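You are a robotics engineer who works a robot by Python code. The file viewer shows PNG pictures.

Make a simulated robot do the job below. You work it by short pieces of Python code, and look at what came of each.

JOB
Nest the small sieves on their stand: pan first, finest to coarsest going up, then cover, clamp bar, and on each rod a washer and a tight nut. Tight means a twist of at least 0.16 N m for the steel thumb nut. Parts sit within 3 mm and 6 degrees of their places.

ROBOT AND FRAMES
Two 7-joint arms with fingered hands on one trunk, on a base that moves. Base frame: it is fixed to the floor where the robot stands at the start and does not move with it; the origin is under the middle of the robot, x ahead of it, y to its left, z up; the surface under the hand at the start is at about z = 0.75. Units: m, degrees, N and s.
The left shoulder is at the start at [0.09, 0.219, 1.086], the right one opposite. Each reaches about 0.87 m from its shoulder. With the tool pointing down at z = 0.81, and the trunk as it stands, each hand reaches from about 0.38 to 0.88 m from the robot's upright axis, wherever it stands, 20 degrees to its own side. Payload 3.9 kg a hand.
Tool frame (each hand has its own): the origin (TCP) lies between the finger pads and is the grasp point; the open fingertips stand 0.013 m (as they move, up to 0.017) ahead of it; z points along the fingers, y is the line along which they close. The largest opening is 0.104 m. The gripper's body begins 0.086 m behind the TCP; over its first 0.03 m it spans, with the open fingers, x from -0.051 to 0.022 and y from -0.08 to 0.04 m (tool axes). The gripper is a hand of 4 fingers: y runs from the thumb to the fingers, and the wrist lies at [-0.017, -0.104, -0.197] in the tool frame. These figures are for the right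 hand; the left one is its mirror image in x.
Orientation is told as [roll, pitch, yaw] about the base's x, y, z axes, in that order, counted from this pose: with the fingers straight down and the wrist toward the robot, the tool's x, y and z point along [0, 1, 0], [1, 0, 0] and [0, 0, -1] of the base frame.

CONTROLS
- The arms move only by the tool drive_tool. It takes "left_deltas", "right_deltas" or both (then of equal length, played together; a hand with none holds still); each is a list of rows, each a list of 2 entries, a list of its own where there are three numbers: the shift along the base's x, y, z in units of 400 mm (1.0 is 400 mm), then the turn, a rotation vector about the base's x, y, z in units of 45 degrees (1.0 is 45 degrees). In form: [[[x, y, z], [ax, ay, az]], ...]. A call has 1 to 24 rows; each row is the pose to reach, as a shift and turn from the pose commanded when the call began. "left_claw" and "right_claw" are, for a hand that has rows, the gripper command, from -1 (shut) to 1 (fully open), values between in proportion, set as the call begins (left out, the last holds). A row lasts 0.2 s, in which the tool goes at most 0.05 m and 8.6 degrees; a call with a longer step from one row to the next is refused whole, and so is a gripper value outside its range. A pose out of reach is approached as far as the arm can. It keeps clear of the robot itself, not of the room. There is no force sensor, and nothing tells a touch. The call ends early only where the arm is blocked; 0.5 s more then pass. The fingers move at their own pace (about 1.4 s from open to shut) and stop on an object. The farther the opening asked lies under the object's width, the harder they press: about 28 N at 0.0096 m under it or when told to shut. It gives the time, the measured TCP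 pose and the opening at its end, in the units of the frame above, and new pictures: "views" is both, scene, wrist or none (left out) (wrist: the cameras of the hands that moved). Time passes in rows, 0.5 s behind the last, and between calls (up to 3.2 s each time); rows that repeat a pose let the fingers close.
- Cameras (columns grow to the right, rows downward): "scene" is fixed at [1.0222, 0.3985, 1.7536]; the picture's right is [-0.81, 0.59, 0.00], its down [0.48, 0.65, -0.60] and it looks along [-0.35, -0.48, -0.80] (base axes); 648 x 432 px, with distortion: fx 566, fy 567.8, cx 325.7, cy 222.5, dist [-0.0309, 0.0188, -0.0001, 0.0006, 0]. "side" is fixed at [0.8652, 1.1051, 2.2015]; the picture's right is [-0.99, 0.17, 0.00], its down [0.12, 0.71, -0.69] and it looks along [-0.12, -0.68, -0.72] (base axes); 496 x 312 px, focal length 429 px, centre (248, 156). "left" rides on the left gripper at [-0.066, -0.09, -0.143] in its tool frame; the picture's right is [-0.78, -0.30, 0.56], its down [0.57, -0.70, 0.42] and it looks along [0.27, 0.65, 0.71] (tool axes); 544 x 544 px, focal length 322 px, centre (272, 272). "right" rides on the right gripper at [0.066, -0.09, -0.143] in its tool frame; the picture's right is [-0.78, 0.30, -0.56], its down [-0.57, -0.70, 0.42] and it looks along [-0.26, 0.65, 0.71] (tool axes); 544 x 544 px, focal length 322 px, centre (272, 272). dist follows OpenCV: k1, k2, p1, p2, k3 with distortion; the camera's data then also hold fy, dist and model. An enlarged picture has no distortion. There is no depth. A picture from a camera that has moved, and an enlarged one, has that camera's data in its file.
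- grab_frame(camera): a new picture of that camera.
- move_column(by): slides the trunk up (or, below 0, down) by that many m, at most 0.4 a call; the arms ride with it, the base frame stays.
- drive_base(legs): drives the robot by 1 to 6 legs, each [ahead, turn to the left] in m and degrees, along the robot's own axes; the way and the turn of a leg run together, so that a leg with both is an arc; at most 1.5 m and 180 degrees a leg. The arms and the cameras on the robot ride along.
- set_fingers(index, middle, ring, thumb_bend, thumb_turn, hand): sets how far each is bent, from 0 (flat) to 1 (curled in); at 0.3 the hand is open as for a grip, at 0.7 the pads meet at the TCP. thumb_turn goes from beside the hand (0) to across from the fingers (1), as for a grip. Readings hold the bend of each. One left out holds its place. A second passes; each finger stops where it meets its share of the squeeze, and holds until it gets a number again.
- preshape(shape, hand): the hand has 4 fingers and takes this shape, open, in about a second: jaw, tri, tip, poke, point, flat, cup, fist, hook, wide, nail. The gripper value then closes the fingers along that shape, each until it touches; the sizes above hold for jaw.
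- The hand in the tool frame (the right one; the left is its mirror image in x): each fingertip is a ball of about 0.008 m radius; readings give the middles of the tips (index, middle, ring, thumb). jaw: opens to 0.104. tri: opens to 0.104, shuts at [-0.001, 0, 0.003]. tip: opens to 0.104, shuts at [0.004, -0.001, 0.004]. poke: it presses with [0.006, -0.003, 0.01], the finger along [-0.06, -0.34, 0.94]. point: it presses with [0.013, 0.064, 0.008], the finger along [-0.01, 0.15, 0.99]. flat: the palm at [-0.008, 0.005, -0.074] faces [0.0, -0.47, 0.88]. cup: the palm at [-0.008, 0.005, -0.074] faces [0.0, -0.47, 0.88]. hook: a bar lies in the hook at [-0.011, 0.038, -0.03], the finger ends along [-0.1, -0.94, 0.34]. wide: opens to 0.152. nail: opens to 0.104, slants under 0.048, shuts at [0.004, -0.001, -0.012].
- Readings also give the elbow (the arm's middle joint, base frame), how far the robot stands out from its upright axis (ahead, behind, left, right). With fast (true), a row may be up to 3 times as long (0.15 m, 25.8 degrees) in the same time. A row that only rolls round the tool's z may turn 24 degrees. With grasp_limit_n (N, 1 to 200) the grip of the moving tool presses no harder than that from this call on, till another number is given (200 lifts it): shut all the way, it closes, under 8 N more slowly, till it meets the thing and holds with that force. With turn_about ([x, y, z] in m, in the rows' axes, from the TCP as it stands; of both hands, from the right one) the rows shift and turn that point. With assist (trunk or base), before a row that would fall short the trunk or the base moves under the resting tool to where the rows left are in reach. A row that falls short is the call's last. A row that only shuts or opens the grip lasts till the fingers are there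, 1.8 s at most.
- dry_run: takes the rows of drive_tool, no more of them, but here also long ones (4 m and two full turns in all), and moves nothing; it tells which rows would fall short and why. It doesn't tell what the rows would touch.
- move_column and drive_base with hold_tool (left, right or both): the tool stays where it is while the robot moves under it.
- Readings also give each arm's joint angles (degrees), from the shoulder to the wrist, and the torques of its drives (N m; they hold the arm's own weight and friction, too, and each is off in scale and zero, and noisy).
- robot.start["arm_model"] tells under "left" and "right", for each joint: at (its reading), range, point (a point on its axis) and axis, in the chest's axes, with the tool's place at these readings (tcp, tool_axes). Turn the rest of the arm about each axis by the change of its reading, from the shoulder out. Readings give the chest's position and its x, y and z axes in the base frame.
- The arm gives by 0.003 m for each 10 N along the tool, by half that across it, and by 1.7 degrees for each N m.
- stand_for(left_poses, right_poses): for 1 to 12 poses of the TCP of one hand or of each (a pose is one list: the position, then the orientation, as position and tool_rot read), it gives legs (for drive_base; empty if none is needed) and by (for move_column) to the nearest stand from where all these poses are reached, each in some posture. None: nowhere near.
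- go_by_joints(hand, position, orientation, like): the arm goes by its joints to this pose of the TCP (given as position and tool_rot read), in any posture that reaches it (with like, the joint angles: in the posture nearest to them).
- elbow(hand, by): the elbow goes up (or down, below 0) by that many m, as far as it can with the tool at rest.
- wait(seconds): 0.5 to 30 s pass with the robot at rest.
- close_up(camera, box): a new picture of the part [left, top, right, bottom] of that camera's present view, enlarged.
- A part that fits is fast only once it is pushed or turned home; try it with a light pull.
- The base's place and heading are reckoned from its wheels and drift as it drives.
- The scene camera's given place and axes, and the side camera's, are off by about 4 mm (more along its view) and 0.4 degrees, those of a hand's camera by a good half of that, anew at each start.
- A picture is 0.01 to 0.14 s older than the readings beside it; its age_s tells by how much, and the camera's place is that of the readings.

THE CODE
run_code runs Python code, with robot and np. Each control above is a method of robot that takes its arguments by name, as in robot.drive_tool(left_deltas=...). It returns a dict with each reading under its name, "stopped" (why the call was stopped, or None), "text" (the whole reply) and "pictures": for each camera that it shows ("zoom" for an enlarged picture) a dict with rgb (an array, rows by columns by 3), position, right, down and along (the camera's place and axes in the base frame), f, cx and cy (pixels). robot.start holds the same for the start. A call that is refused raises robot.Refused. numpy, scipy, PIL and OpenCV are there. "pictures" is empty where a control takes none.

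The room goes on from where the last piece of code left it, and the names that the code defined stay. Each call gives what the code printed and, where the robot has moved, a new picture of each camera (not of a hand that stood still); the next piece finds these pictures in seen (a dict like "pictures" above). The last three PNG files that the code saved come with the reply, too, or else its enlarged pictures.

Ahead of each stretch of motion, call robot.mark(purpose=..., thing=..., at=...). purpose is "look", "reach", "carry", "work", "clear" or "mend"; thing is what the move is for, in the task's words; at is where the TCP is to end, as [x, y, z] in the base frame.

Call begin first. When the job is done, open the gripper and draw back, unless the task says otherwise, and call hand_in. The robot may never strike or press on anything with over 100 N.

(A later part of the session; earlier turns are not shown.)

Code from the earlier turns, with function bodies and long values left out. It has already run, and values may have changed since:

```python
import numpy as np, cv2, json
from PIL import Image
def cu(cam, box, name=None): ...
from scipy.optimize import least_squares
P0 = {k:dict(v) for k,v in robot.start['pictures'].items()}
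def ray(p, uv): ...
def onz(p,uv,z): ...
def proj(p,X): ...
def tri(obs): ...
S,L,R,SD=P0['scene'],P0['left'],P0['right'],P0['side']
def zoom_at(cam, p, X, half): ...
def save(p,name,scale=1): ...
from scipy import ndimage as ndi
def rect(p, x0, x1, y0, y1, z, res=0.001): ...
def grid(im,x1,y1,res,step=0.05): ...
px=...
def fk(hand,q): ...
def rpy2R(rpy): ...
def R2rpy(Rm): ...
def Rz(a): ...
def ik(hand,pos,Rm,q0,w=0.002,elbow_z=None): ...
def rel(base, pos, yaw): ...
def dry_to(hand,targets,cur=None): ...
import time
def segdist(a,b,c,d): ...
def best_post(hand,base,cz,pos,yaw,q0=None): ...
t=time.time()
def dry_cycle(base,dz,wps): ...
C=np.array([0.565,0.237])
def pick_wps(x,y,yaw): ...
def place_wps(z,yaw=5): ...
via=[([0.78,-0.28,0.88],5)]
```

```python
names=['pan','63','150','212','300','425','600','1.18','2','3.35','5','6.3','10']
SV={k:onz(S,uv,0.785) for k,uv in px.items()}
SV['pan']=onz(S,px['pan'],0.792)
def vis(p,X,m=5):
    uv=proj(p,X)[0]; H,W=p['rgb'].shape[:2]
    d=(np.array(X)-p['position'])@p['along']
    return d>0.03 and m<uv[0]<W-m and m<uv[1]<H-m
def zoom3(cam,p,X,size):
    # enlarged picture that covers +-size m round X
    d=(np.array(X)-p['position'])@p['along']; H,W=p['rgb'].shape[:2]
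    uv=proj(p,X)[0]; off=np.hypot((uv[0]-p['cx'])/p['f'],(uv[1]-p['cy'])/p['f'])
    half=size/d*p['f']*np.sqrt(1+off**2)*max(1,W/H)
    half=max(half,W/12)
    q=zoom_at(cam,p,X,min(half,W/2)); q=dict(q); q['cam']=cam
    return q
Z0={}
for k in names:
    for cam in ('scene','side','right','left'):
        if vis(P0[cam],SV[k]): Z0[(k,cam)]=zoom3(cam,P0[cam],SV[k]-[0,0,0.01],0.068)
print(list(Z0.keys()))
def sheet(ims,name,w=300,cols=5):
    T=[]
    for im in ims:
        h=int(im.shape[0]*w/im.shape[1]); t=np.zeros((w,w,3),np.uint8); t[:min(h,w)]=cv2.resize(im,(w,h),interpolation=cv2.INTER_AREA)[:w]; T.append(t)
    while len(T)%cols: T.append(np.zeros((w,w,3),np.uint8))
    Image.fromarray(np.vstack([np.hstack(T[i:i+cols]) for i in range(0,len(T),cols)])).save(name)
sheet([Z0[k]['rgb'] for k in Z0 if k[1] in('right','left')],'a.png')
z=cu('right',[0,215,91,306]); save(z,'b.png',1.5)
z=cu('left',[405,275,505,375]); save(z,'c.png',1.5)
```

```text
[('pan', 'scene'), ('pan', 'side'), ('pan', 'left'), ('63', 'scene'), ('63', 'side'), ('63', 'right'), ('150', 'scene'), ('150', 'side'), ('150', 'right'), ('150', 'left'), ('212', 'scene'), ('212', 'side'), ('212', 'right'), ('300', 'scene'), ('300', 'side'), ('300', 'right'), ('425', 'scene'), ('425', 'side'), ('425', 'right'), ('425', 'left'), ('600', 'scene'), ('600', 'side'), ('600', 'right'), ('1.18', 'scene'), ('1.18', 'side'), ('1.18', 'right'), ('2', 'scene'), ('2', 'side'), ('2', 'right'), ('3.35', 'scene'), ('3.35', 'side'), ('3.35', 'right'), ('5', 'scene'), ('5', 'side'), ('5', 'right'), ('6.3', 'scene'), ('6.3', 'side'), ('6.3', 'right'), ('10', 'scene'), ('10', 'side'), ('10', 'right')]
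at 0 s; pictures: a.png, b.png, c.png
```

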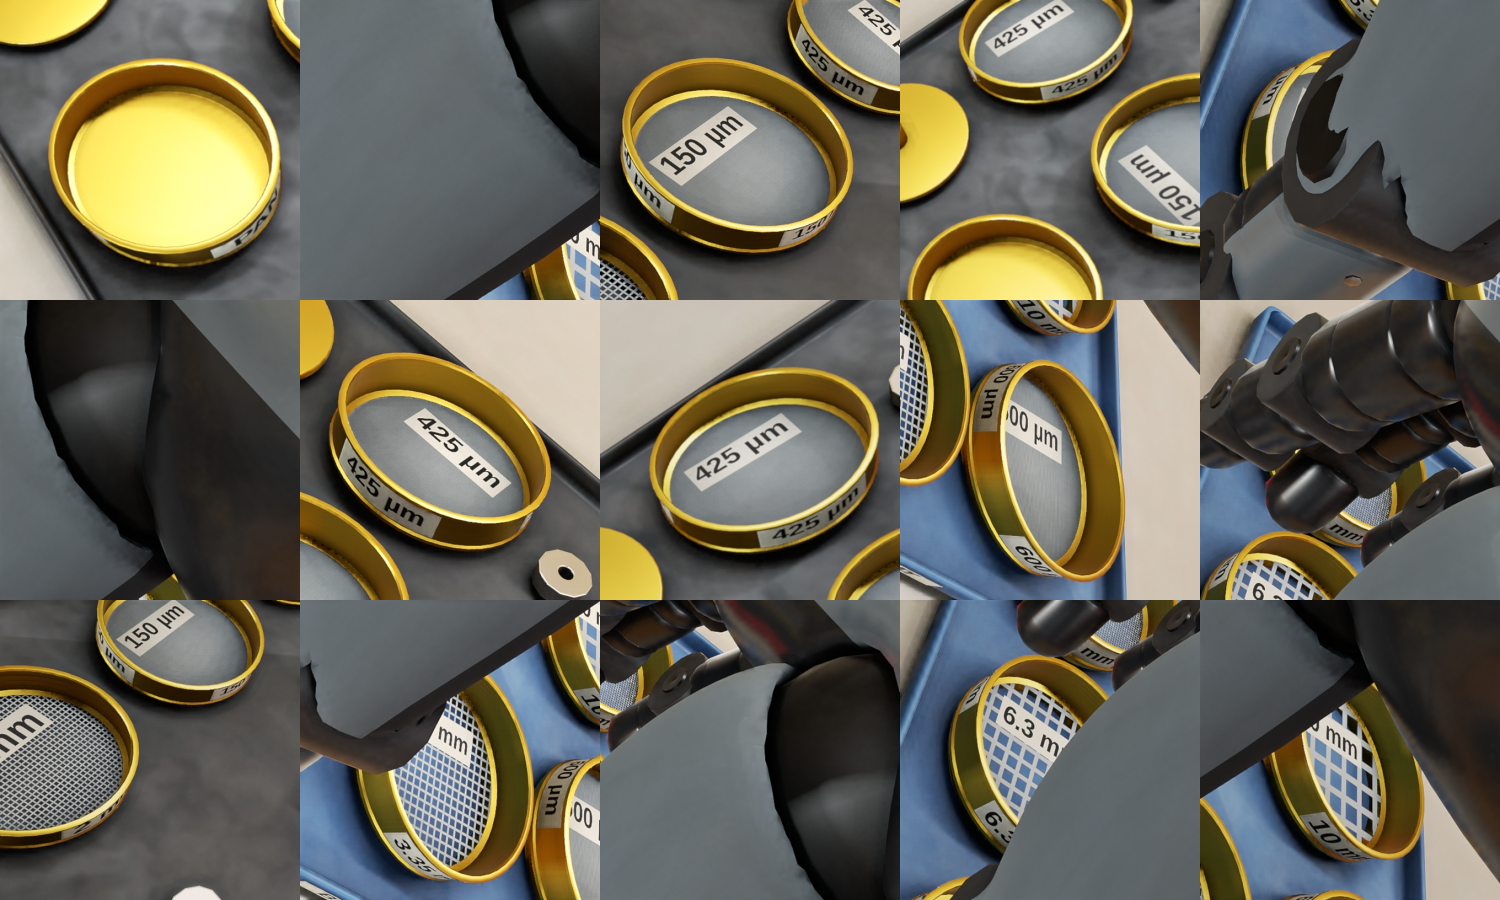

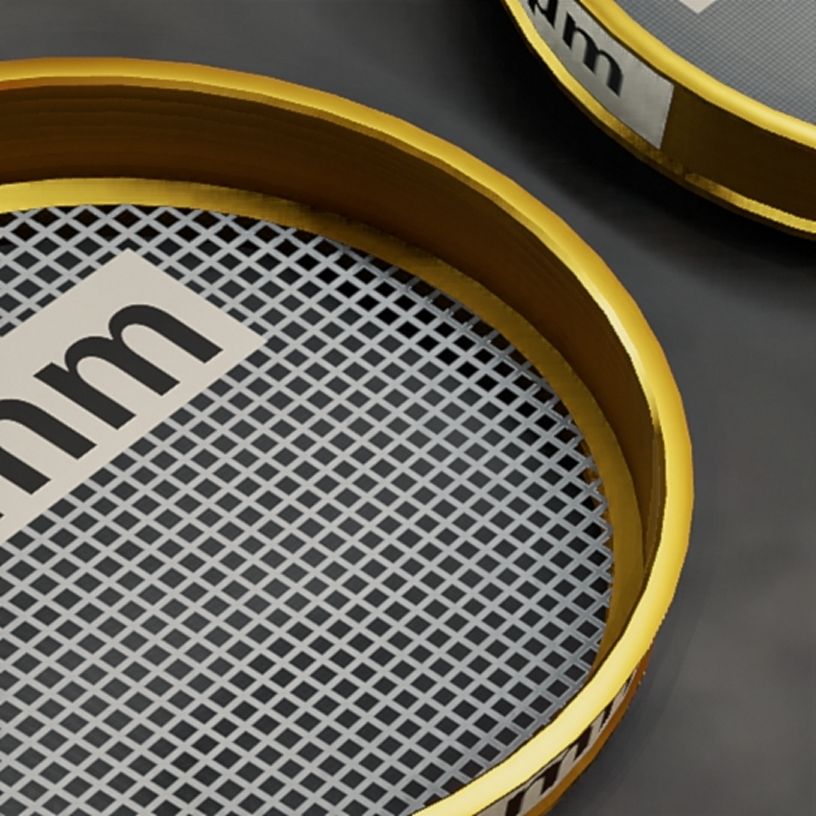

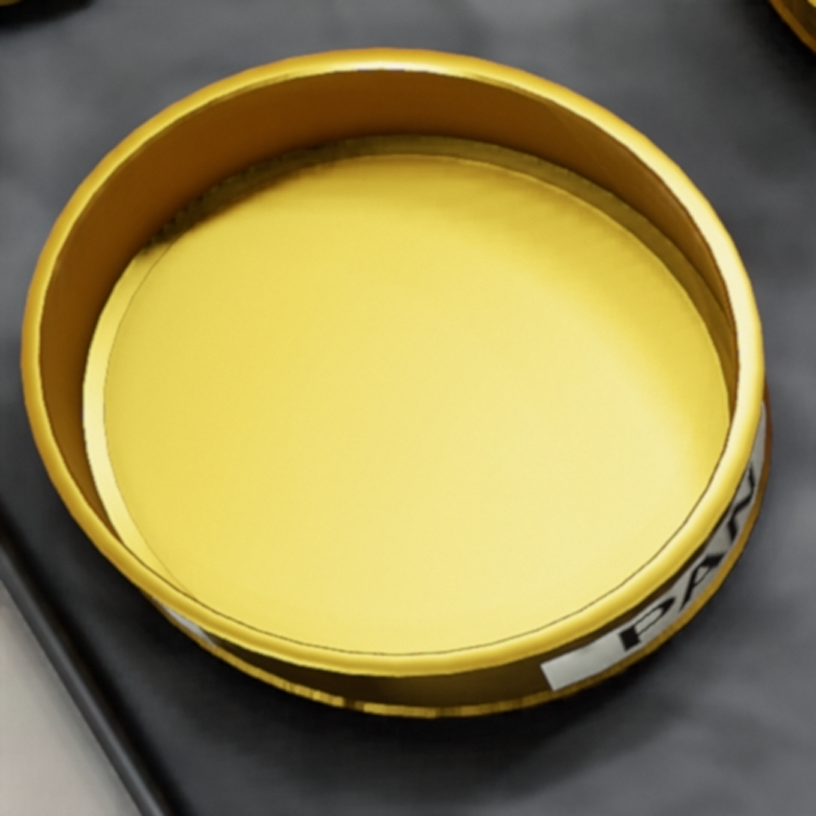

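```python
def basis(n):
    n=np.array(n,float); n/=np.linalg.norm(n); a=np.cross([0,1.,0],n); a/=np.linalg.norm(a); return a,np.cross(n,a),n
def circ(c,r,th,n=(0,0,1)):
    a,b,_=basis(n); rad=np.cos(th)[:,None]*a+np.sin(th)[:,None]*b
    return np.array(c)+r*rad,rad
def sample(im,uv):
    sh=uv.shape[:-1]; u=uv.reshape(-1,2)
    return np.stack([ndi.map_coordinates(im[...,k],[u[:,1],u[:,0]],order=1,mode='nearest') for k in range(im.shape[2])],-1).reshape(*sh,-1)
PXO=0.0
def edges(p,c,r,rho,side,part,win,n=(0,0,1),mode='gold',N=120,marg=0.15,thr=None,pol=0):
    """edge points near a circle's silhouette. part: far/near/all; win in m"""
    th=np.linspace(0,2*np.pi,N,endpoint=False)
    X,rad=circ(c,r,th,n); V=p['position']-X; dist=np.linalg.norm(V,axis=1)
    nn=basis(n)[2]; Vh=V-np.outer(V@nn,nn); f=(Vh*rad).sum(1)/np.linalg.norm(Vh,axis=1)
    keep={'far':f<-marg*0.3,'near':f>marg,'all':f>-2}[part]
    u=proj(p,X); u2=proj(p,circ(c,r,th+1e-3,n)[0]); t=u2-u; t/=np.linalg.norm(t,axis=1)[:,None]
    nr=np.stack([t[:,1],-t[:,0]],1); uo=proj(p,X+rad*1e-3)-u; nr*=np.sign((nr*uo).sum(1))[:,None]; nr*=side
    sc=p['f']/((X-p['position'])@p['along'])
    H,W=p['rgb'].shape[:2]; im=p.get('_f')
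    if im is None: im=p['_f']=cv2.GaussianBlur(p['rgb'].astype(np.float32),(0,0),0.8)
    out=[]
    for i in np.where(keep)[0]:
        e=u[i]+nr[i]*rho*sc[i]; w=max(2.5,win*sc[i]); g=max(2.5,0.0007*sc[i])
        ts=np.arange(-w-2*g,w+2*g,0.25); uv=e+ts[:,None]*nr[i]
        if not(3<e[0]<W-4 and 3<e[1]<H-4): continue
        col=sample(im,uv); k=int(g/0.25)
        if mode=='gold':
            m=(col[:,0]+col[:,1])/2; ch=m-col[:,2]; gn=ch/(m+15)
            d=-ndi.gaussian_filter1d(ch,3,order=1)*4
            ok=(np.roll(gn,-k)<0.25)&(np.roll(gn,-2*k)<0.22)&(np.roll(gn,k)>0.27)
            T=thr or 5
        elif mode=='red':
            ch=col[:,0]-(col[:,1]+col[:,2])/2; d=-ndi.gaussian_filter1d(ch,3,order=1)*4*(pol or 1); ok=np.ones(len(d),bool); T=thr or 6
        else:
            dd=ndi.gaussian_filter1d(col,3,order=1,axis=0)*4
            d=np.linalg.norm(dd,axis=1)/1.73 if pol==0 else -pol*dd.mean(1); ok=np.ones(len(d),bool); T=thr or 3
        pk=(d>=np.roll(d,1))&(d>np.roll(d,-1))&ok&(np.abs(ts)<=w)&(d>T)
        if not pk.any(): continue
        s=d*np.exp(-0.5*(ts/w)**2)*pk; j=s.argmax()
        dl=0.5*(d[j-1]-d[j+1])/(d[j-1]-2*d[j]+d[j+1]-1e-9)
        out.append(e+(ts[j]+0.25*dl)*nr[i])
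    return np.array(out).reshape(-1,2)
def rays(p,uv):
    x=(uv[:,0]+PXO-p['cx'])/p['f']; y=(uv[:,1]+PXO-p['cy'])/p.get('fy',p['f'])
    d=np.outer(x,p['right'])+np.outer(y,p['down'])+p['along']
    return d/np.linalg.norm(d,axis=1)[:,None]
def cres(o,d,c,r,n=(0,0,1)):
    """signed distance (m) of rays from a circle; + is outside"""
    a,b,n=basis(n); t=((c-o)@n)/(d@n); Q=o+d*t[:,None]-c
    q=np.linalg.norm(Q,axis=1); rad=Q/q[:,None]
    for _ in range(2):
        tan=np.cross(n,rad); m=np.cross(d,tan); m/=np.linalg.norm(m,axis=1)[:,None]; m*=np.sign((m*rad).sum(1))[:,None]
        Pp=c+r*rad; w=o-Pp; e=(w*m).sum(1)
        dt=(d*tan).sum(1); s=((w*tan).sum(1)-(w*d).sum(1)*dt)/(1-dt**2)
        rad=rad+tan*(s/r)[:,None]; rad/=np.linalg.norm(rad,axis=1)[:,None]
    return e
G=dict(R1=0.0515,rho1=0.0018,R2=0.0515,rho2=0.0015,h=0.021,hp=0.031)
def sv_curves(c,pan=False,n=(0,0,1)):
    n=basis(n)[2]; h=G['hp'] if pan else G['h']
    cs=[('top',c,G['R1'],G['rho1'],1,'far'),('bot',c-h*n,G['R2'],G['rho2'],1,'near')]
    if not pan: cs.append(('top',c,G['R1'],G['rho1'],-1,'near'))
    return cs
def sv_edges(p,c,win,pan=False,n=(0,0,1)):
    return [(nm,side,edges(p,cc,r,rho,side,part,win,n,marg=0.45 if side<0 else 0.15)) for nm,cc,r,rho,side,part in sv_curves(c,pan,n)]
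def sv_res(o,E,c,pan=False,n=(0,0,1),g=None):
    g=g or G; n=basis(n)[2]; out=[np.zeros(0)]
    for nm,side,d in E:
        if len(d)==0: continue
        if nm=='top': out.append(cres(o,d,c,g['R1'],n)-side*g['rho1'])
        else: out.append(cres(o,d,c-(g['hp'] if pan else g['h'])*n,g['R2'],n)-g['rho2'])
    return np.concatenate(out)
def fit1(p,c,pan=False,wins=(0.009,0.005,0.002,0.0012)):
    c=np.array(c,float)
    for w in wins:
        E=sv_edges(p,c,w,pan); Er=[(a,b,rays(p,e)) for a,b,e in E]
        if sum(len(e[2]) for e in E)<12: return c,E,9
        s=least_squares(lambda x:sv_res(p['position'],Er,np.array([x[0],x[1],c[2]]),pan)*1000,c[:2],loss='soft_l1',f_scale=0.5,x_scale=0.001)
        c[:2]=s.x
    return c,E,np.median(np.abs(s.fun))
def draw(p,curves,E=None,n=(0,0,1)):
    im=p['rgb'].copy(); th=np.linspace(0,2*np.pi,200)
    for cv_ in curves:
        u=proj(p,circ(cv_[1],cv_[2],th,n)[0]); cv2.polylines(im,[np.round(u*16).astype(np.int32)],True,(0,255,255),1,cv2.LINE_AA,4)
    for e in (E or []):
        for u in e[-1]: cv2.circle(im,(int(round(u[0])),int(round(u[1]))),2,(255,0,255),-1)
    return im
F0={}
for (k,cam),p in Z0.items():
    F0[(k,cam)]=fit1(p,SV[k],k=='pan')
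    c,E,m=F0[(k,cam)]; print(k,cam,c,[len(e[2]) for e in E],'%.2f'%m)
sheet([draw(Z0[k],sv_curves(F0[k][0],k[0]=='pan'),F0[k][1]) for k in [('pan','scene'),('pan','left'),('150','right'),('425','left'),('63','scene'),('63','side')]],'a.png',520,3)
```

```text
pan scene [0.6871 0.0119 0.792 ] [62, 0] 0.22
pan side [0.6895 0.0093 0.792 ] [60, 8] 0.12
pan left [0.6788 0.0117 0.792 ] [56, 0] 0.28
63 scene [ 0.7464 -0.5872  0.785 ] [31, 12, 35] 0.32
63 side [ 0.7464 -0.5898  0.785 ] [45, 32, 36] 0.69
63 right [ 0.7451 -0.5846  0.785 ] [0, 0, 0] 9.00
150 scene [ 0.7038 -0.1255  0.785 ] [43, 9, 19] 0.34
150 side [ 0.7049 -0.1275  0.785 ] [60, 36, 34] 0.85
150 right [ 0.6988 -0.1215  0.785 ] [66, 18, 36] 0.91
150 left [ 0.6946 -0.1256  0.785 ] [31, 15, 15] 0.38
212 scene [ 0.6149 -0.4622  0.785 ] [22, 12, 40] 0.33
212 side [ 0.6158 -0.4638  0.785 ] [42, 50, 29] 0.39
212 right [ 0.6077 -0.4585  0.785 ] [4, 12, 10] 0.09
300 scene [ 0.8763 -0.7116  0.785 ] [53, 5, 21] 0.22
300 side [ 0.8765 -0.7156  0.785 ] [59, 28, 39] 0.83
300 right [ 0.8756 -0.7086  0.785 ] [0, 0, 0] 9.00
425 scene [ 0.8376 -0.1247  0.785 ] [53, 5, 29] 0.31
425 side [ 0.8387 -0.1277  0.785 ] [60, 28, 39] 0.61
425 right [ 0.8329 -0.1231  0.785 ] [56, 10, 38] 0.72
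425 left [ 0.8306 -0.1236  0.785 ] [13, 8, 33] 0.29
600 scene [ 0.6184 -0.718   0.785 ] [59, 18, 40] 0.81
600 side [ 0.6201 -0.7199  0.785 ] [60, 29, 31] 0.86
600 right [ 0.6109 -0.7104  0.785 ] [57, 15, 3] 0.21
1.18 scene [ 0.872  -0.4557  0.785 ] [40, 13, 39] 0.42
1.18 side [ 0.8723 -0.4595  0.785 ] [41, 43, 32] 0.47
1.18 right [ 0.8649 -0.4511  0.785 ] [6, 6, 9] 0.14
2 scene [ 0.573  -0.1193  0.785 ] [28, 18, 40] 0.29
2 side [ 0.5772 -0.1214  0.785 ] [39, 30, 26] 0.69
2 right [ 0.5698 -0.1142  0.785 ] [34, 26, 20] 0.26
3.35 scene [ 0.6171 -0.5906  0.785 ] [18, 17, 38] 0.38
3.35 side [ 0.6179 -0.5921  0.785 ] [45, 32, 32] 0.56
3.35 right [ 0.6107 -0.5834  0.785 ] [33, 22, 18] 0.41
5 scene [ 0.8746 -0.5841  0.785 ] [36, 15, 36] 0.49
5 side [ 0.8745 -0.5876  0.785 ] [43, 30, 39] 0.77
5 right [ 0.8735 -0.5802  0.785 ] [0, 0, 0] 9.00
6.3 scene [ 0.744  -0.4587  0.785 ] [36, 19, 36] 0.34
6.3 side [ 0.7443 -0.4614  0.785 ] [43, 39, 33] 0.46
6.3 right [ 0.736  -0.4567  0.785 ] [22, 27, 26] 0.29
10 scene [ 0.7486 -0.7148  0.785 ] [52, 9, 29] 0.50
10 side [ 0.7483 -0.7179  0.785 ] [59, 30, 35] 0.77
10 right [ 0.741  -0.7103  0.785 ] [26, 11, 24] 0.36
at 0 s; pictures: a.png
```

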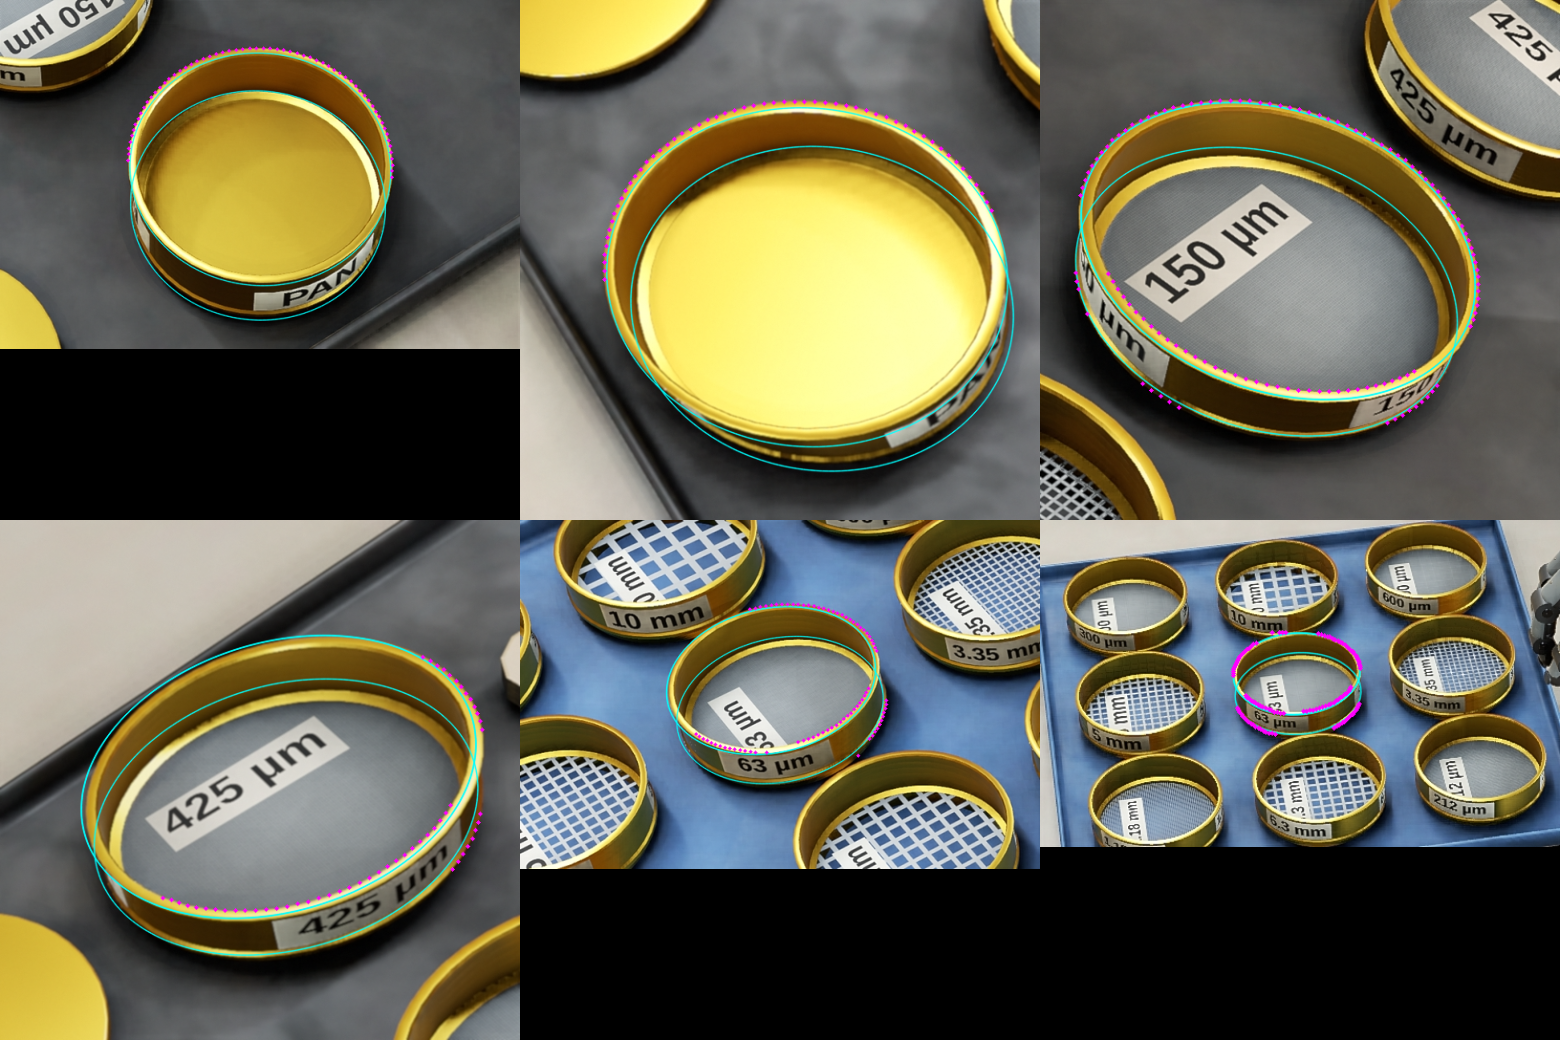

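```python
good=[k for k in Z0 if k[1] in('scene','side') or k in [('pan','left'),('150','right'),('425','right'),('425','left'),('600','right'),('2','right'),('3.35','right'),('6.3','right'),('10','right'),('150','left')]]
G.update(R1=0.0503,R2=0.0503)
ZS={k:(0.789 if k=='pan' else 0.783) for k in names}
for it in range(3):
    for k in good:
        c0=F0[k][0].copy()
        if it==0: c0=onz(Z0[k],proj(Z0[k],c0)[0],ZS[k[0]])
        F0[k]=fit1(Z0[k],c0,k[0]=='pan',wins=(0.005,0.003,0.002) if it==0 else (0.002,0.0012))
    ER={k:[(a,b,rays(Z0[k],e)) for a,b,e in F0[k][1]] for k in good}
    gk=['R1','rho1','R2','h','hp']
    def f(x):
        g=dict(G); g.update(dict(zip(gk,x[:5])))
        return np.concatenate([sv_res(Z0[k]['position'],ER[k],np.array([x[5+2*i],x[6+2*i],ZS[k[0]]]),k[0]=='pan',g=g)*1000*(0.5 if k[1]=='side' else 1) for i,k in enumerate(good)])
    x0=np.concatenate([[G[a] for a in gk]]+[F0[k][0][:2] for k in good])
    s=least_squares(f,x0,loss='soft_l1',f_scale=0.3,x_scale=0.001,max_nfev=10)
    G.update(dict(zip(gk,s.x[:5]))); print({a:round(b,5) for a,b in G.items()},np.median(np.abs(s.fun)))
    for i,k in enumerate(good): F0[k][0][:2]=s.x[5+2*i:7+2*i]
for k in good: print(k,F0[k][0],[len(e[2]) for e in F0[k][1]],'%.2f'%F0[k][2])
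sheet([draw(Z0[k],sv_curves(F0[k][0],k[0]=='pan'),F0[k][1]) for k in [('pan','scene'),('pan','left'),('150','right'),('425','left'),('63','scene'),('600','right')]],'a.png',520,3)
```

```text
{'R1': np.float64(0.05055), 'rho1': np.float64(0.00176), 'R2': np.float64(0.04996), 'rho2': 0.0015, 'h': np.float64(0.02191), 'hp': np.float64(0.03019)} 0.1026458799991358
{'R1': np.float64(0.05051), 'rho1': np.float64(0.00179), 'R2': np.float64(0.05), 'rho2': 0.0015, 'h': np.float64(0.02171), 'hp': np.float64(0.03008)} 0.09672934413705223
{'R1': np.float64(0.05051), 'rho1': np.float64(0.00179), 'R2': np.float64(0.05001), 'rho2': 0.0015, 'h': np.float64(0.02168), 'hp': np.float64(0.03003)} 0.09666404865141254
('pan', 'scene') [0.6851 0.0096 0.789 ] [62, 23] 0.08
('pan', 'side') [0.6885 0.0058 0.789 ] [60, 43] 0.16
('pan', 'left') [0.6815 0.0108 0.789 ] [71, 29] 0.10
('63', 'scene') [ 0.7444 -0.5889  0.783 ] [48, 23, 22] 0.08
('63', 'side') [ 0.7461 -0.5913  0.783 ] [44, 32, 36] 0.16
('150', 'scene') [ 0.7018 -0.1262  0.783 ] [62, 19, 30] 0.06
('150', 'side') [ 0.7046 -0.1289  0.783 ] [60, 36, 34] 0.15
('150', 'right') [ 0.6998 -0.1213  0.783 ] [65, 15, 36] 0.23
('150', 'left') [ 0.6963 -0.125   0.783 ] [31, 15, 17] 0.10
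('212', 'scene') [ 0.6134 -0.4627  0.783 ] [54, 21, 40] 0.08
('212', 'side') [ 0.6155 -0.465   0.783 ] [42, 50, 28] 0.13
('300', 'scene') [ 0.8755 -0.7153  0.783 ] [60, 22, 27] 0.06
('300', 'side') [ 0.8766 -0.718   0.783 ] [59, 28, 37] 0.22
('425', 'scene') [ 0.8362 -0.1264  0.783 ] [61, 15, 16] 0.07
('425', 'side') [ 0.8387 -0.1294  0.783 ] [60, 26, 39] 0.31
('425', 'right') [ 0.8346 -0.1222  0.783 ] [59, 11, 38] 0.15
('425', 'left') [ 0.8302 -0.1247  0.783 ] [48, 13, 37] 0.34
('600', 'scene') [ 0.6181 -0.7201  0.783 ] [60, 20, 40] 0.10
('600', 'side') [ 0.6198 -0.7221  0.783 ] [60, 30, 31] 0.19
('600', 'right') [ 0.6123 -0.7151  0.783 ] [62, 15, 31] 0.16
('1.18', 'scene') [ 0.8705 -0.4576  0.783 ] [52, 32, 26] 0.11
('1.18', 'side') [ 0.8723 -0.4608  0.783 ] [41, 45, 32] 0.15
('2', 'scene') [ 0.5735 -0.1205  0.783 ] [60, 26, 40] 0.06
('2', 'side') [ 0.5761 -0.1227  0.783 ] [40, 28, 26] 0.10
('2', 'right') [ 0.5711 -0.1152  0.783 ] [39, 27, 21] 0.12
('3.35', 'scene') [ 0.6158 -0.5914  0.783 ] [48, 21, 39] 0.10
('3.35', 'side') [ 0.6176 -0.5935  0.783 ] [43, 34, 31] 0.14
('3.35', 'right') [ 0.6105 -0.5864  0.783 ] [37, 19, 19] 0.28
('5', 'scene') [ 0.8731 -0.5863  0.783 ] [48, 24, 28] 0.11
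('5', 'side') [ 0.8745 -0.5893  0.783 ] [43, 31, 35] 0.17
('6.3', 'scene') [ 0.742  -0.4602  0.783 ] [53, 30, 23] 0.09
('6.3', 'side') [ 0.744  -0.4628  0.783 ] [43, 44, 35] 0.13
('6.3', 'right') [ 0.7377 -0.4563  0.783 ] [21, 27, 25] 0.26
('10', 'scene') [ 0.7468 -0.7176  0.783 ] [60, 21, 24] 0.08
('10', 'side') [ 0.7482 -0.7201  0.783 ] [59, 29, 35] 0.20
('10', 'right') [ 0.7412 -0.7133  0.783 ] [29, 11, 25] 0.22
at 0 s; pictures: a.png
```

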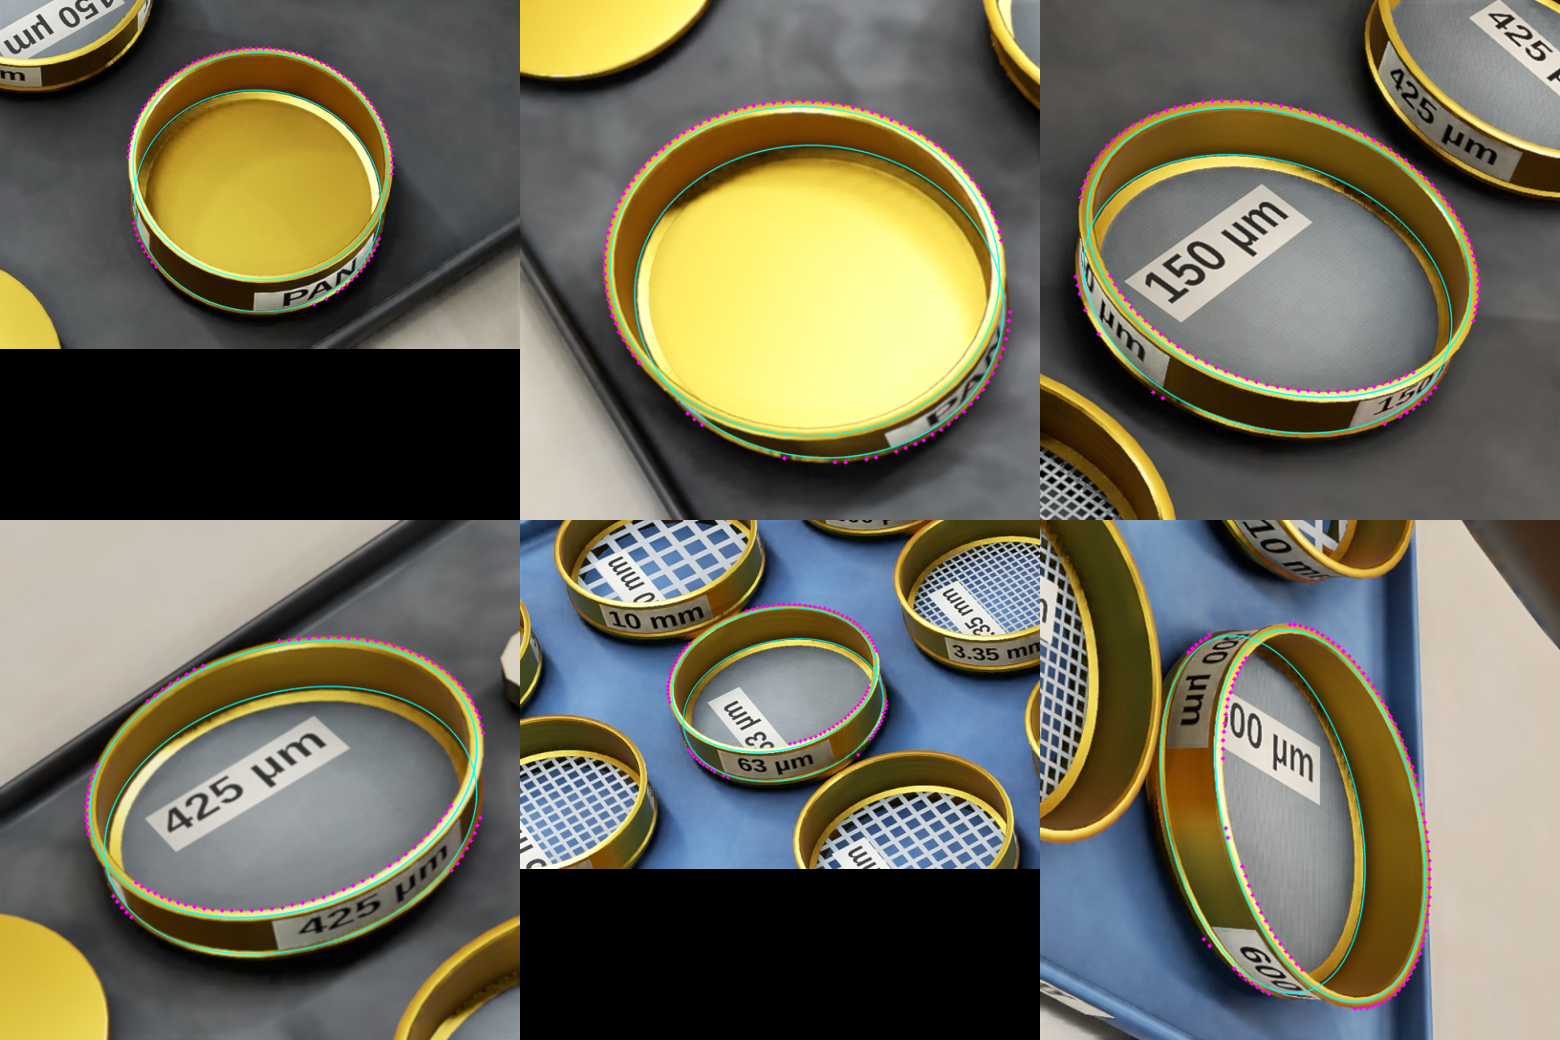

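```python
OB={'wA':([0.5373,0.0379,0.7525],0.016),'wB':([0.8765,-0.2635,0.7525],0.016),'nA':([0.5445,-0.2416,0.7645],0.022),'nB':([0.8229,-0.207,0.7645],0.022),
    'bar':([0.745,-0.288,0.768],0.11),'cover':([0.834,-0.002,0.765],0.06),'ring':([0.5645,0.236,0.775],0.095),'top1':([0.5625,0.1594,1.135],0.025),'top2':([0.570,0.314,1.135],0.025)}
for k,(X,sz) in OB.items():
    for cam in ('scene','side','right','left'):
        if vis(P0[cam],X): Z0[(k,cam)]=zoom3(cam,P0[cam],np.array(X),sz)
ks=[k for k in Z0 if k[0] in OB]; print(ks)
def crop(p,X,size,out=400):
    u=proj(p,X)[0]; s=size*p['f']/((np.array(X)-p['position'])@p['along'])
    M=np.array([[out/(2*s),0,-(u[0]-s)*out/(2*s)],[0,out/(2*s),-(u[1]-s)*out/(2*s)]])
    return cv2.warpAffine(p['rgb'],M,(out,out),flags=cv2.INTER_CUBIC)
sheet([crop(Z0[k],OB[k[0]][0],OB[k[0]][1]*1.3) for k in ks if k[0][0] in 'wn'],'a.png',300,5)
sheet([crop(Z0[k],OB[k[0]][0],OB[k[0]][1]*1.1) for k in ks if k[0][0] in 'bc'],'b.png',400,4)
sheet([crop(Z0[k],OB[k[0]][0],OB[k[0]][1]*1.1) for k in ks if k[0][0] in 'rt'],'c.png',400,4)
```

```text
[('wA', 'scene'), ('wA', 'side'), ('wA', 'left'), ('wB', 'scene'), ('wB', 'side'), ('wB', 'right'), ('wB', 'left'), ('nA', 'scene'), ('nA', 'side'), ('nA', 'right'), ('nB', 'scene'), ('nB', 'side'), ('nB', 'right'), ('nB', 'left'), ('bar', 'scene'), ('bar', 'side'), ('bar', 'right'), ('cover', 'scene'), ('cover', 'side'), ('cover', 'right'), ('cover', 'left'), ('ring', 'scene'), ('ring', 'side'), ('ring', 'left'), ('top1', 'scene'), ('top1', 'side'), ('top1', 'left'), ('top2', 'scene'), ('top2', 'side')]
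at 0 s; pictures: a.png, b.png, c.png
```

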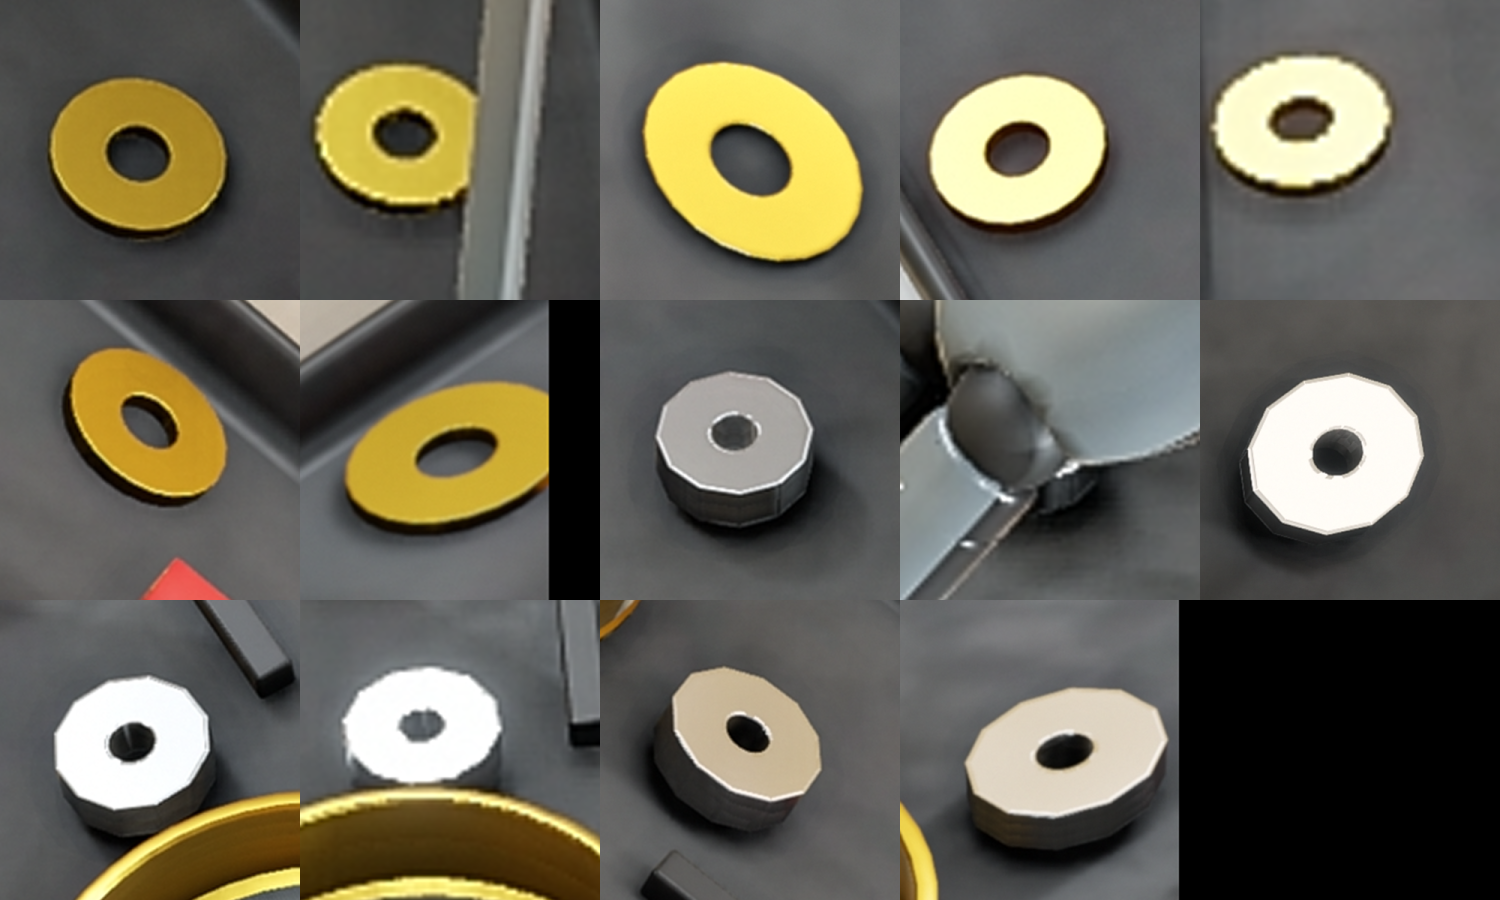

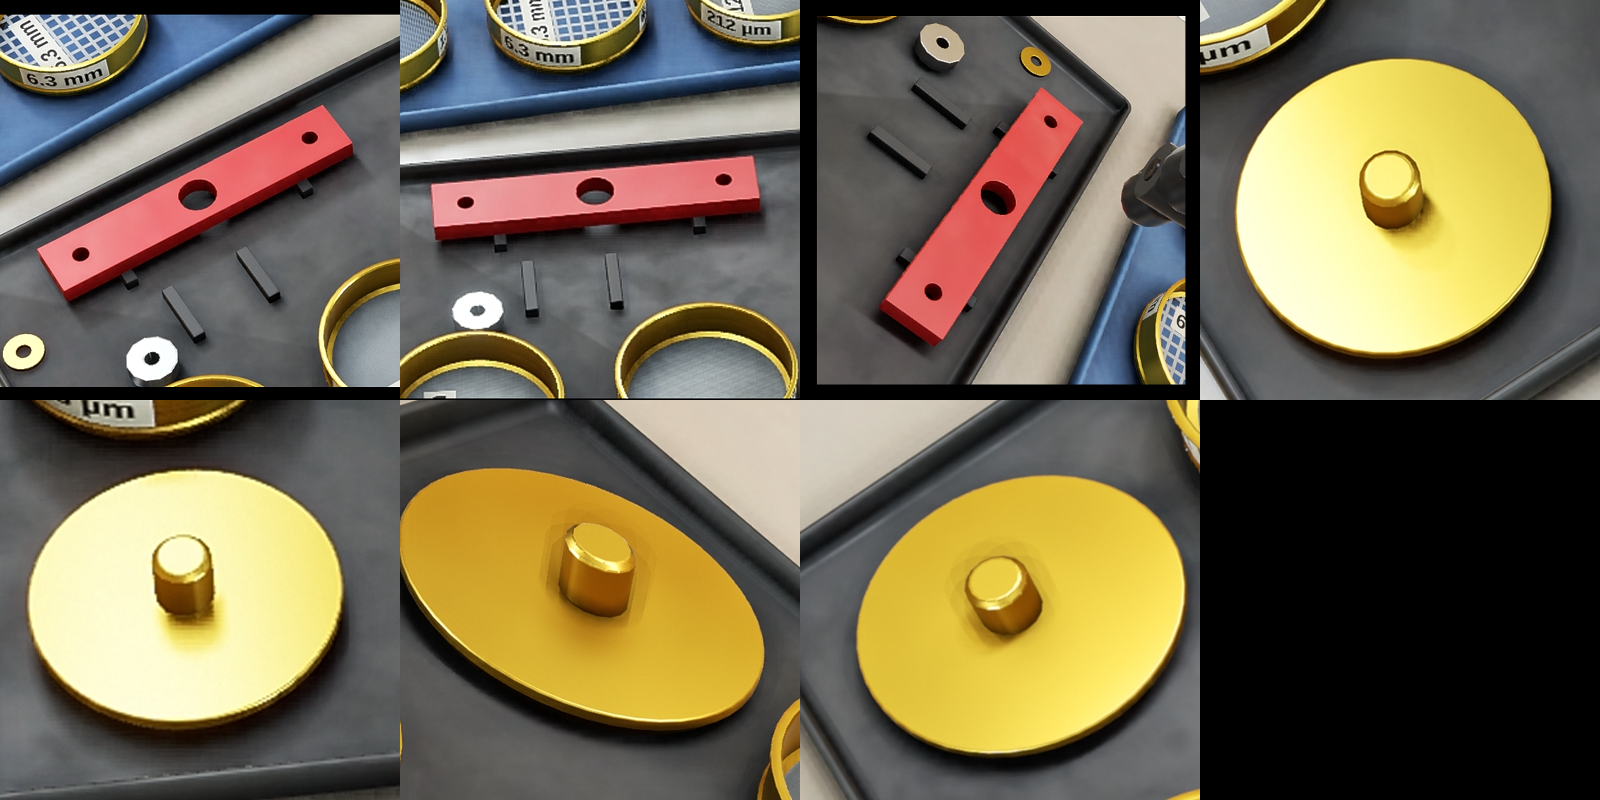

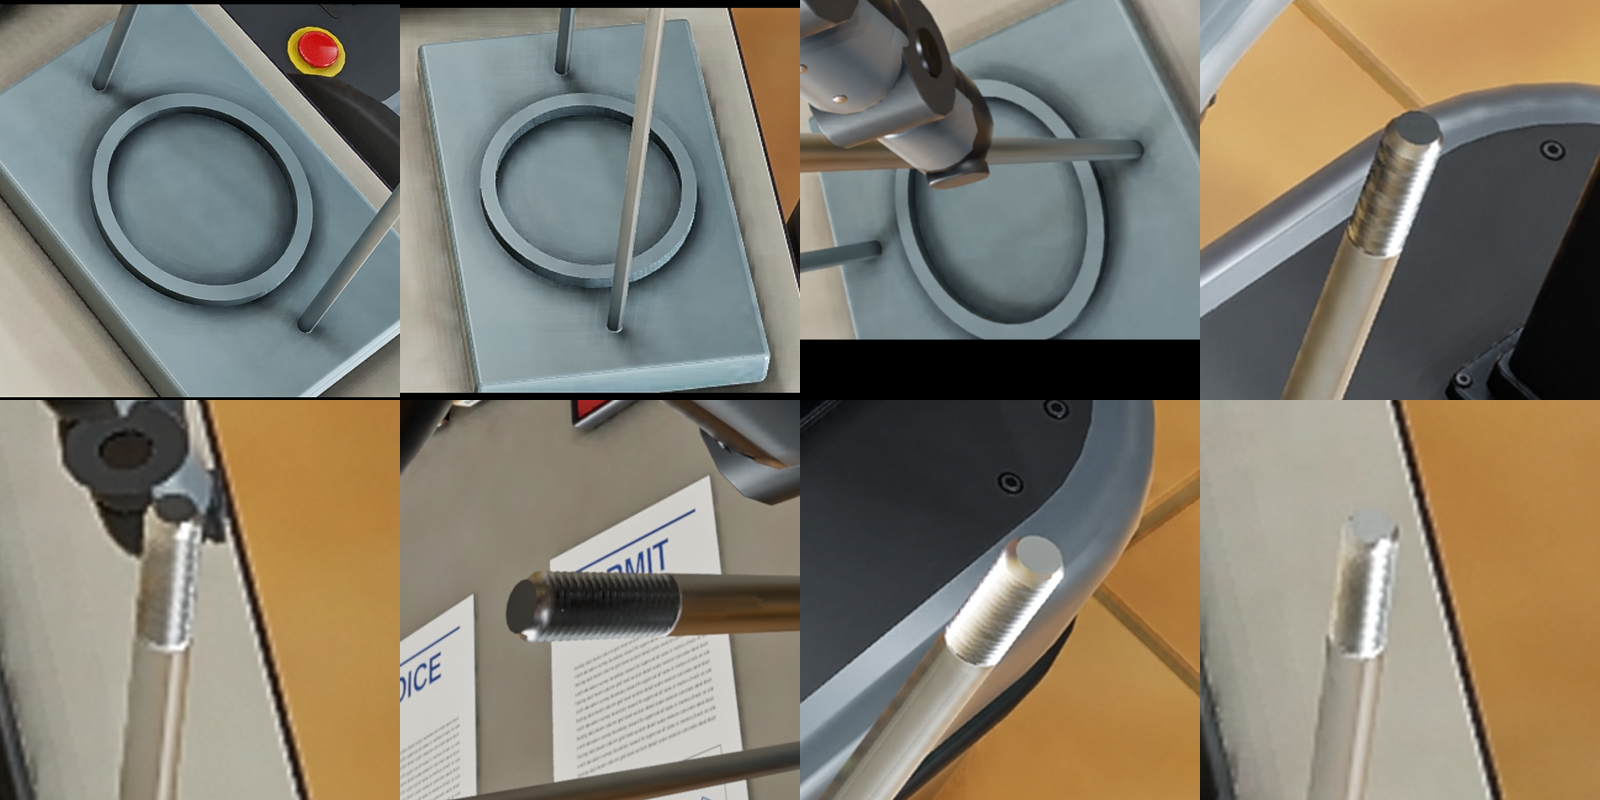

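```python
def fitc(p,c,r,wins,mode='any',pol=0,side=1,part='all',free_r=True,thr=None,n=(0,0,1),extra=None):
    """flat circle at fixed height; extra: list of (radius,pol,side) concentric ones"""
    c=np.array(c,float); rs=[r]+[e[0] for e in (extra or [])]; spec=[(pol,side)]+[e[1:] for e in (extra or [])]
    for w in wins:
        E=[edges(p,c,ri,0,sd,part,w,n,mode=mode,pol=pl,thr=thr,N=72) for ri,(pl,sd) in zip(rs,spec)]
        D=[rays(p,e) for e in E]
        if sum(len(e) for e in E)<10: return c,rs,E,9
        def f(x):
            cc=np.array([x[0],x[1],c[2]])
            return np.concatenate([cres(p['position'],d,cc,x[2+i],n)*1000 for i,d in enumerate(D) if len(d)]+[(x[2:]-np.array(rs))*(100 if free_r else 1e5)])
        s=least_squares(f,np.r_[c[:2],rs],loss='soft_l1',f_scale=0.15,x_scale=0.001)
        c[:2]=s.x[:2]; rs=list(s.x[2:])
    return c,rs,E,np.median(np.abs(s.fun))
def uncrop(p,X,size,uv,out):
    u=proj(p,X)[0]; s=size*p['f']/((np.array(X)-p['position'])@p['along'])
    return u-s+np.array(uv)*2*s/out
FC={}; ims=[]
def doc(name,key,uv,out,mul,z,r,wins,**kw):
    p=Z0[key]; X,sz=OB[key[0]]
    c0=onz(p,uncrop(p,X,sz*mul,uv,out),z)
    c,rs,E,m=fitc(p,c0,r,wins,**kw); FC[(name,key[1])]=(p,c,rs)
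    print(name,key[1],c,np.array(rs),[len(e) for e in E],'%.2f'%m)
    ims.append(crop(dict(p,rgb=draw(p,[('',c,ri) for ri in rs],[(e,) for e in E[:0]])),c,max(rs)*1.6,260))
w3=(0.001,0.0006,0.0004)
for key,uv in [(('wA','scene'),(138,154)),(('wA','side'),(104,133)),(('wA','left'),(151,160)),(('wB','scene'),(117,149)),(('wB','side'),(102,120)),(('wB','right'),(149,122)),(('wB','left'),(156,152))]:
    doc(key[0],key,uv,300,1.3,0.7545,0.012,w3,pol=1,extra=[(0.0045,1,-1)])
for key,uv in [(('nA','scene'),(135,131)),(('nA','right'),(137,152)),(('nB','scene'),(131,141)),(('nB','side'),(121,125)),(('nB','right'),(148,133)),(('nB','left'),(165,151))]:
    doc(key[0],key,uv,300,1.3,0.7645,0.0146,(0.0012,0.0008),pol=1,extra=[(0.0042,1,-1)])
for nm,r,uvs in [('bh1',0.005,[(309,137),(323,180),(133,291)]),('bh2',0.005,[(80,254),(65,202),(250,121)]),('bh0',0.011,[(197,194),(195,190),(198,197)])]:
    for cam,uv in zip(('scene','side','right'),uvs): doc(nm,('bar',cam),uv,400,1.1,0.769,r,(0.0015,0.0008),pol=1,side=-1)
for cam,uv in [('scene',(194,207)),('side',(186,196)),('right',(183,195)),('left',(222,212))]:
    doc('cover',('cover',cam),uv,400,1.1,0.762,0.052,(0.004,0.002,0.0007),pol=1)
for cam,uv in [('scene',(202,196)),('side',(189,186)),('left',(199,212))]:
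    doc('ring',('ring',cam),uv,400,1.1,0.780,0.058,(0.003,0.002,0.001),pol=1,extra=[(0.05,1,-1)])
sheet(ims,'a.png',200,8)
```

```text
wA scene [0.54   0.0381 0.7545] [0.0121 0.0044] [72, 72] 0.03
wA side [0.5433 0.0355 0.7545] [0.0121 0.0043] [62, 72] 0.03
wA left [0.5363 0.0386 0.7545] [0.012  0.0044] [72, 72] 0.04
wB scene [ 0.8804 -0.265   0.7545] [0.0119 0.0045] [72, 72] 0.02
wB side [ 0.8826 -0.2687  0.7545] [0.012  0.0043] [72, 72] 0.05
wB right [ 0.8787 -0.2611  0.7545] [0.0121 0.0043] [68, 72] 0.06
wB left [ 0.8742 -0.2624  0.7545] [0.012  0.0043] [54, 72] 0.05
nA scene [ 0.5444 -0.2468  0.7645] [0.0148 0.0043] [72, 72] 0.07
nA right [ 0.5431 -0.2399  0.7645] [0.0149 0.0044] [72, 72] 0.04
nB scene [ 0.8248 -0.2106  0.7645] [0.0146 0.0044] [72, 72] 0.06
nB side [ 0.8275 -0.2145  0.7645] [0.0148 0.0042] [72, 72] 0.08
nB right [ 0.826  -0.2047  0.7645] [0.015  0.0042] [72, 72] 0.08
nB left [ 0.8209 -0.2081  0.7645] [0.0148 0.0042] [72, 72] 0.08
bh1 scene [ 0.666  -0.2884  0.769 ] [0.0049] [72] 0.03
bh1 side [ 0.6689 -0.2917  0.769 ] [0.0048] [72] 0.02
bh1 right [ 0.6658 -0.282   0.769 ] [0.005] [72] 0.02
bh2 scene [ 0.823  -0.2955  0.769 ] [0.005] [72] 0.01
bh2 side [ 0.8255 -0.2994  0.769 ] [0.0048] [72] 0.03
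bh2 right [ 0.824  -0.2898  0.769 ] [0.0048] [72] 0.05
bh0 scene [ 0.7445 -0.2919  0.769 ] [0.0115] [72] 0.05
bh0 side [ 0.7472 -0.2955  0.769 ] [0.0115] [72] 0.03
bh0 right [ 0.7449 -0.2859  0.769 ] [0.0115] [72] 0.07
cover scene [ 0.8354 -0.0041  0.762 ] [0.0519] [72] 0.15
cover side [ 0.8384 -0.0082  0.762 ] [0.0519] [72] 0.12
cover right [0.8372 0.0026 0.762 ] [0.0526] [72] 0.06
cover left [ 0.8305 -0.003   0.762 ] [0.0517] [72] 0.10
ring scene [0.5634 0.2346 0.78  ] [0.0567 0.0489] [71, 72] 0.03
ring side [0.5692 0.228  0.78  ] [0.0565 0.0487] [61, 68] 0.05
ring left [0.5647 0.239  0.78  ] [0.057 0.049] [48, 56] 0.04
at 0 s; pictures: a.png
```

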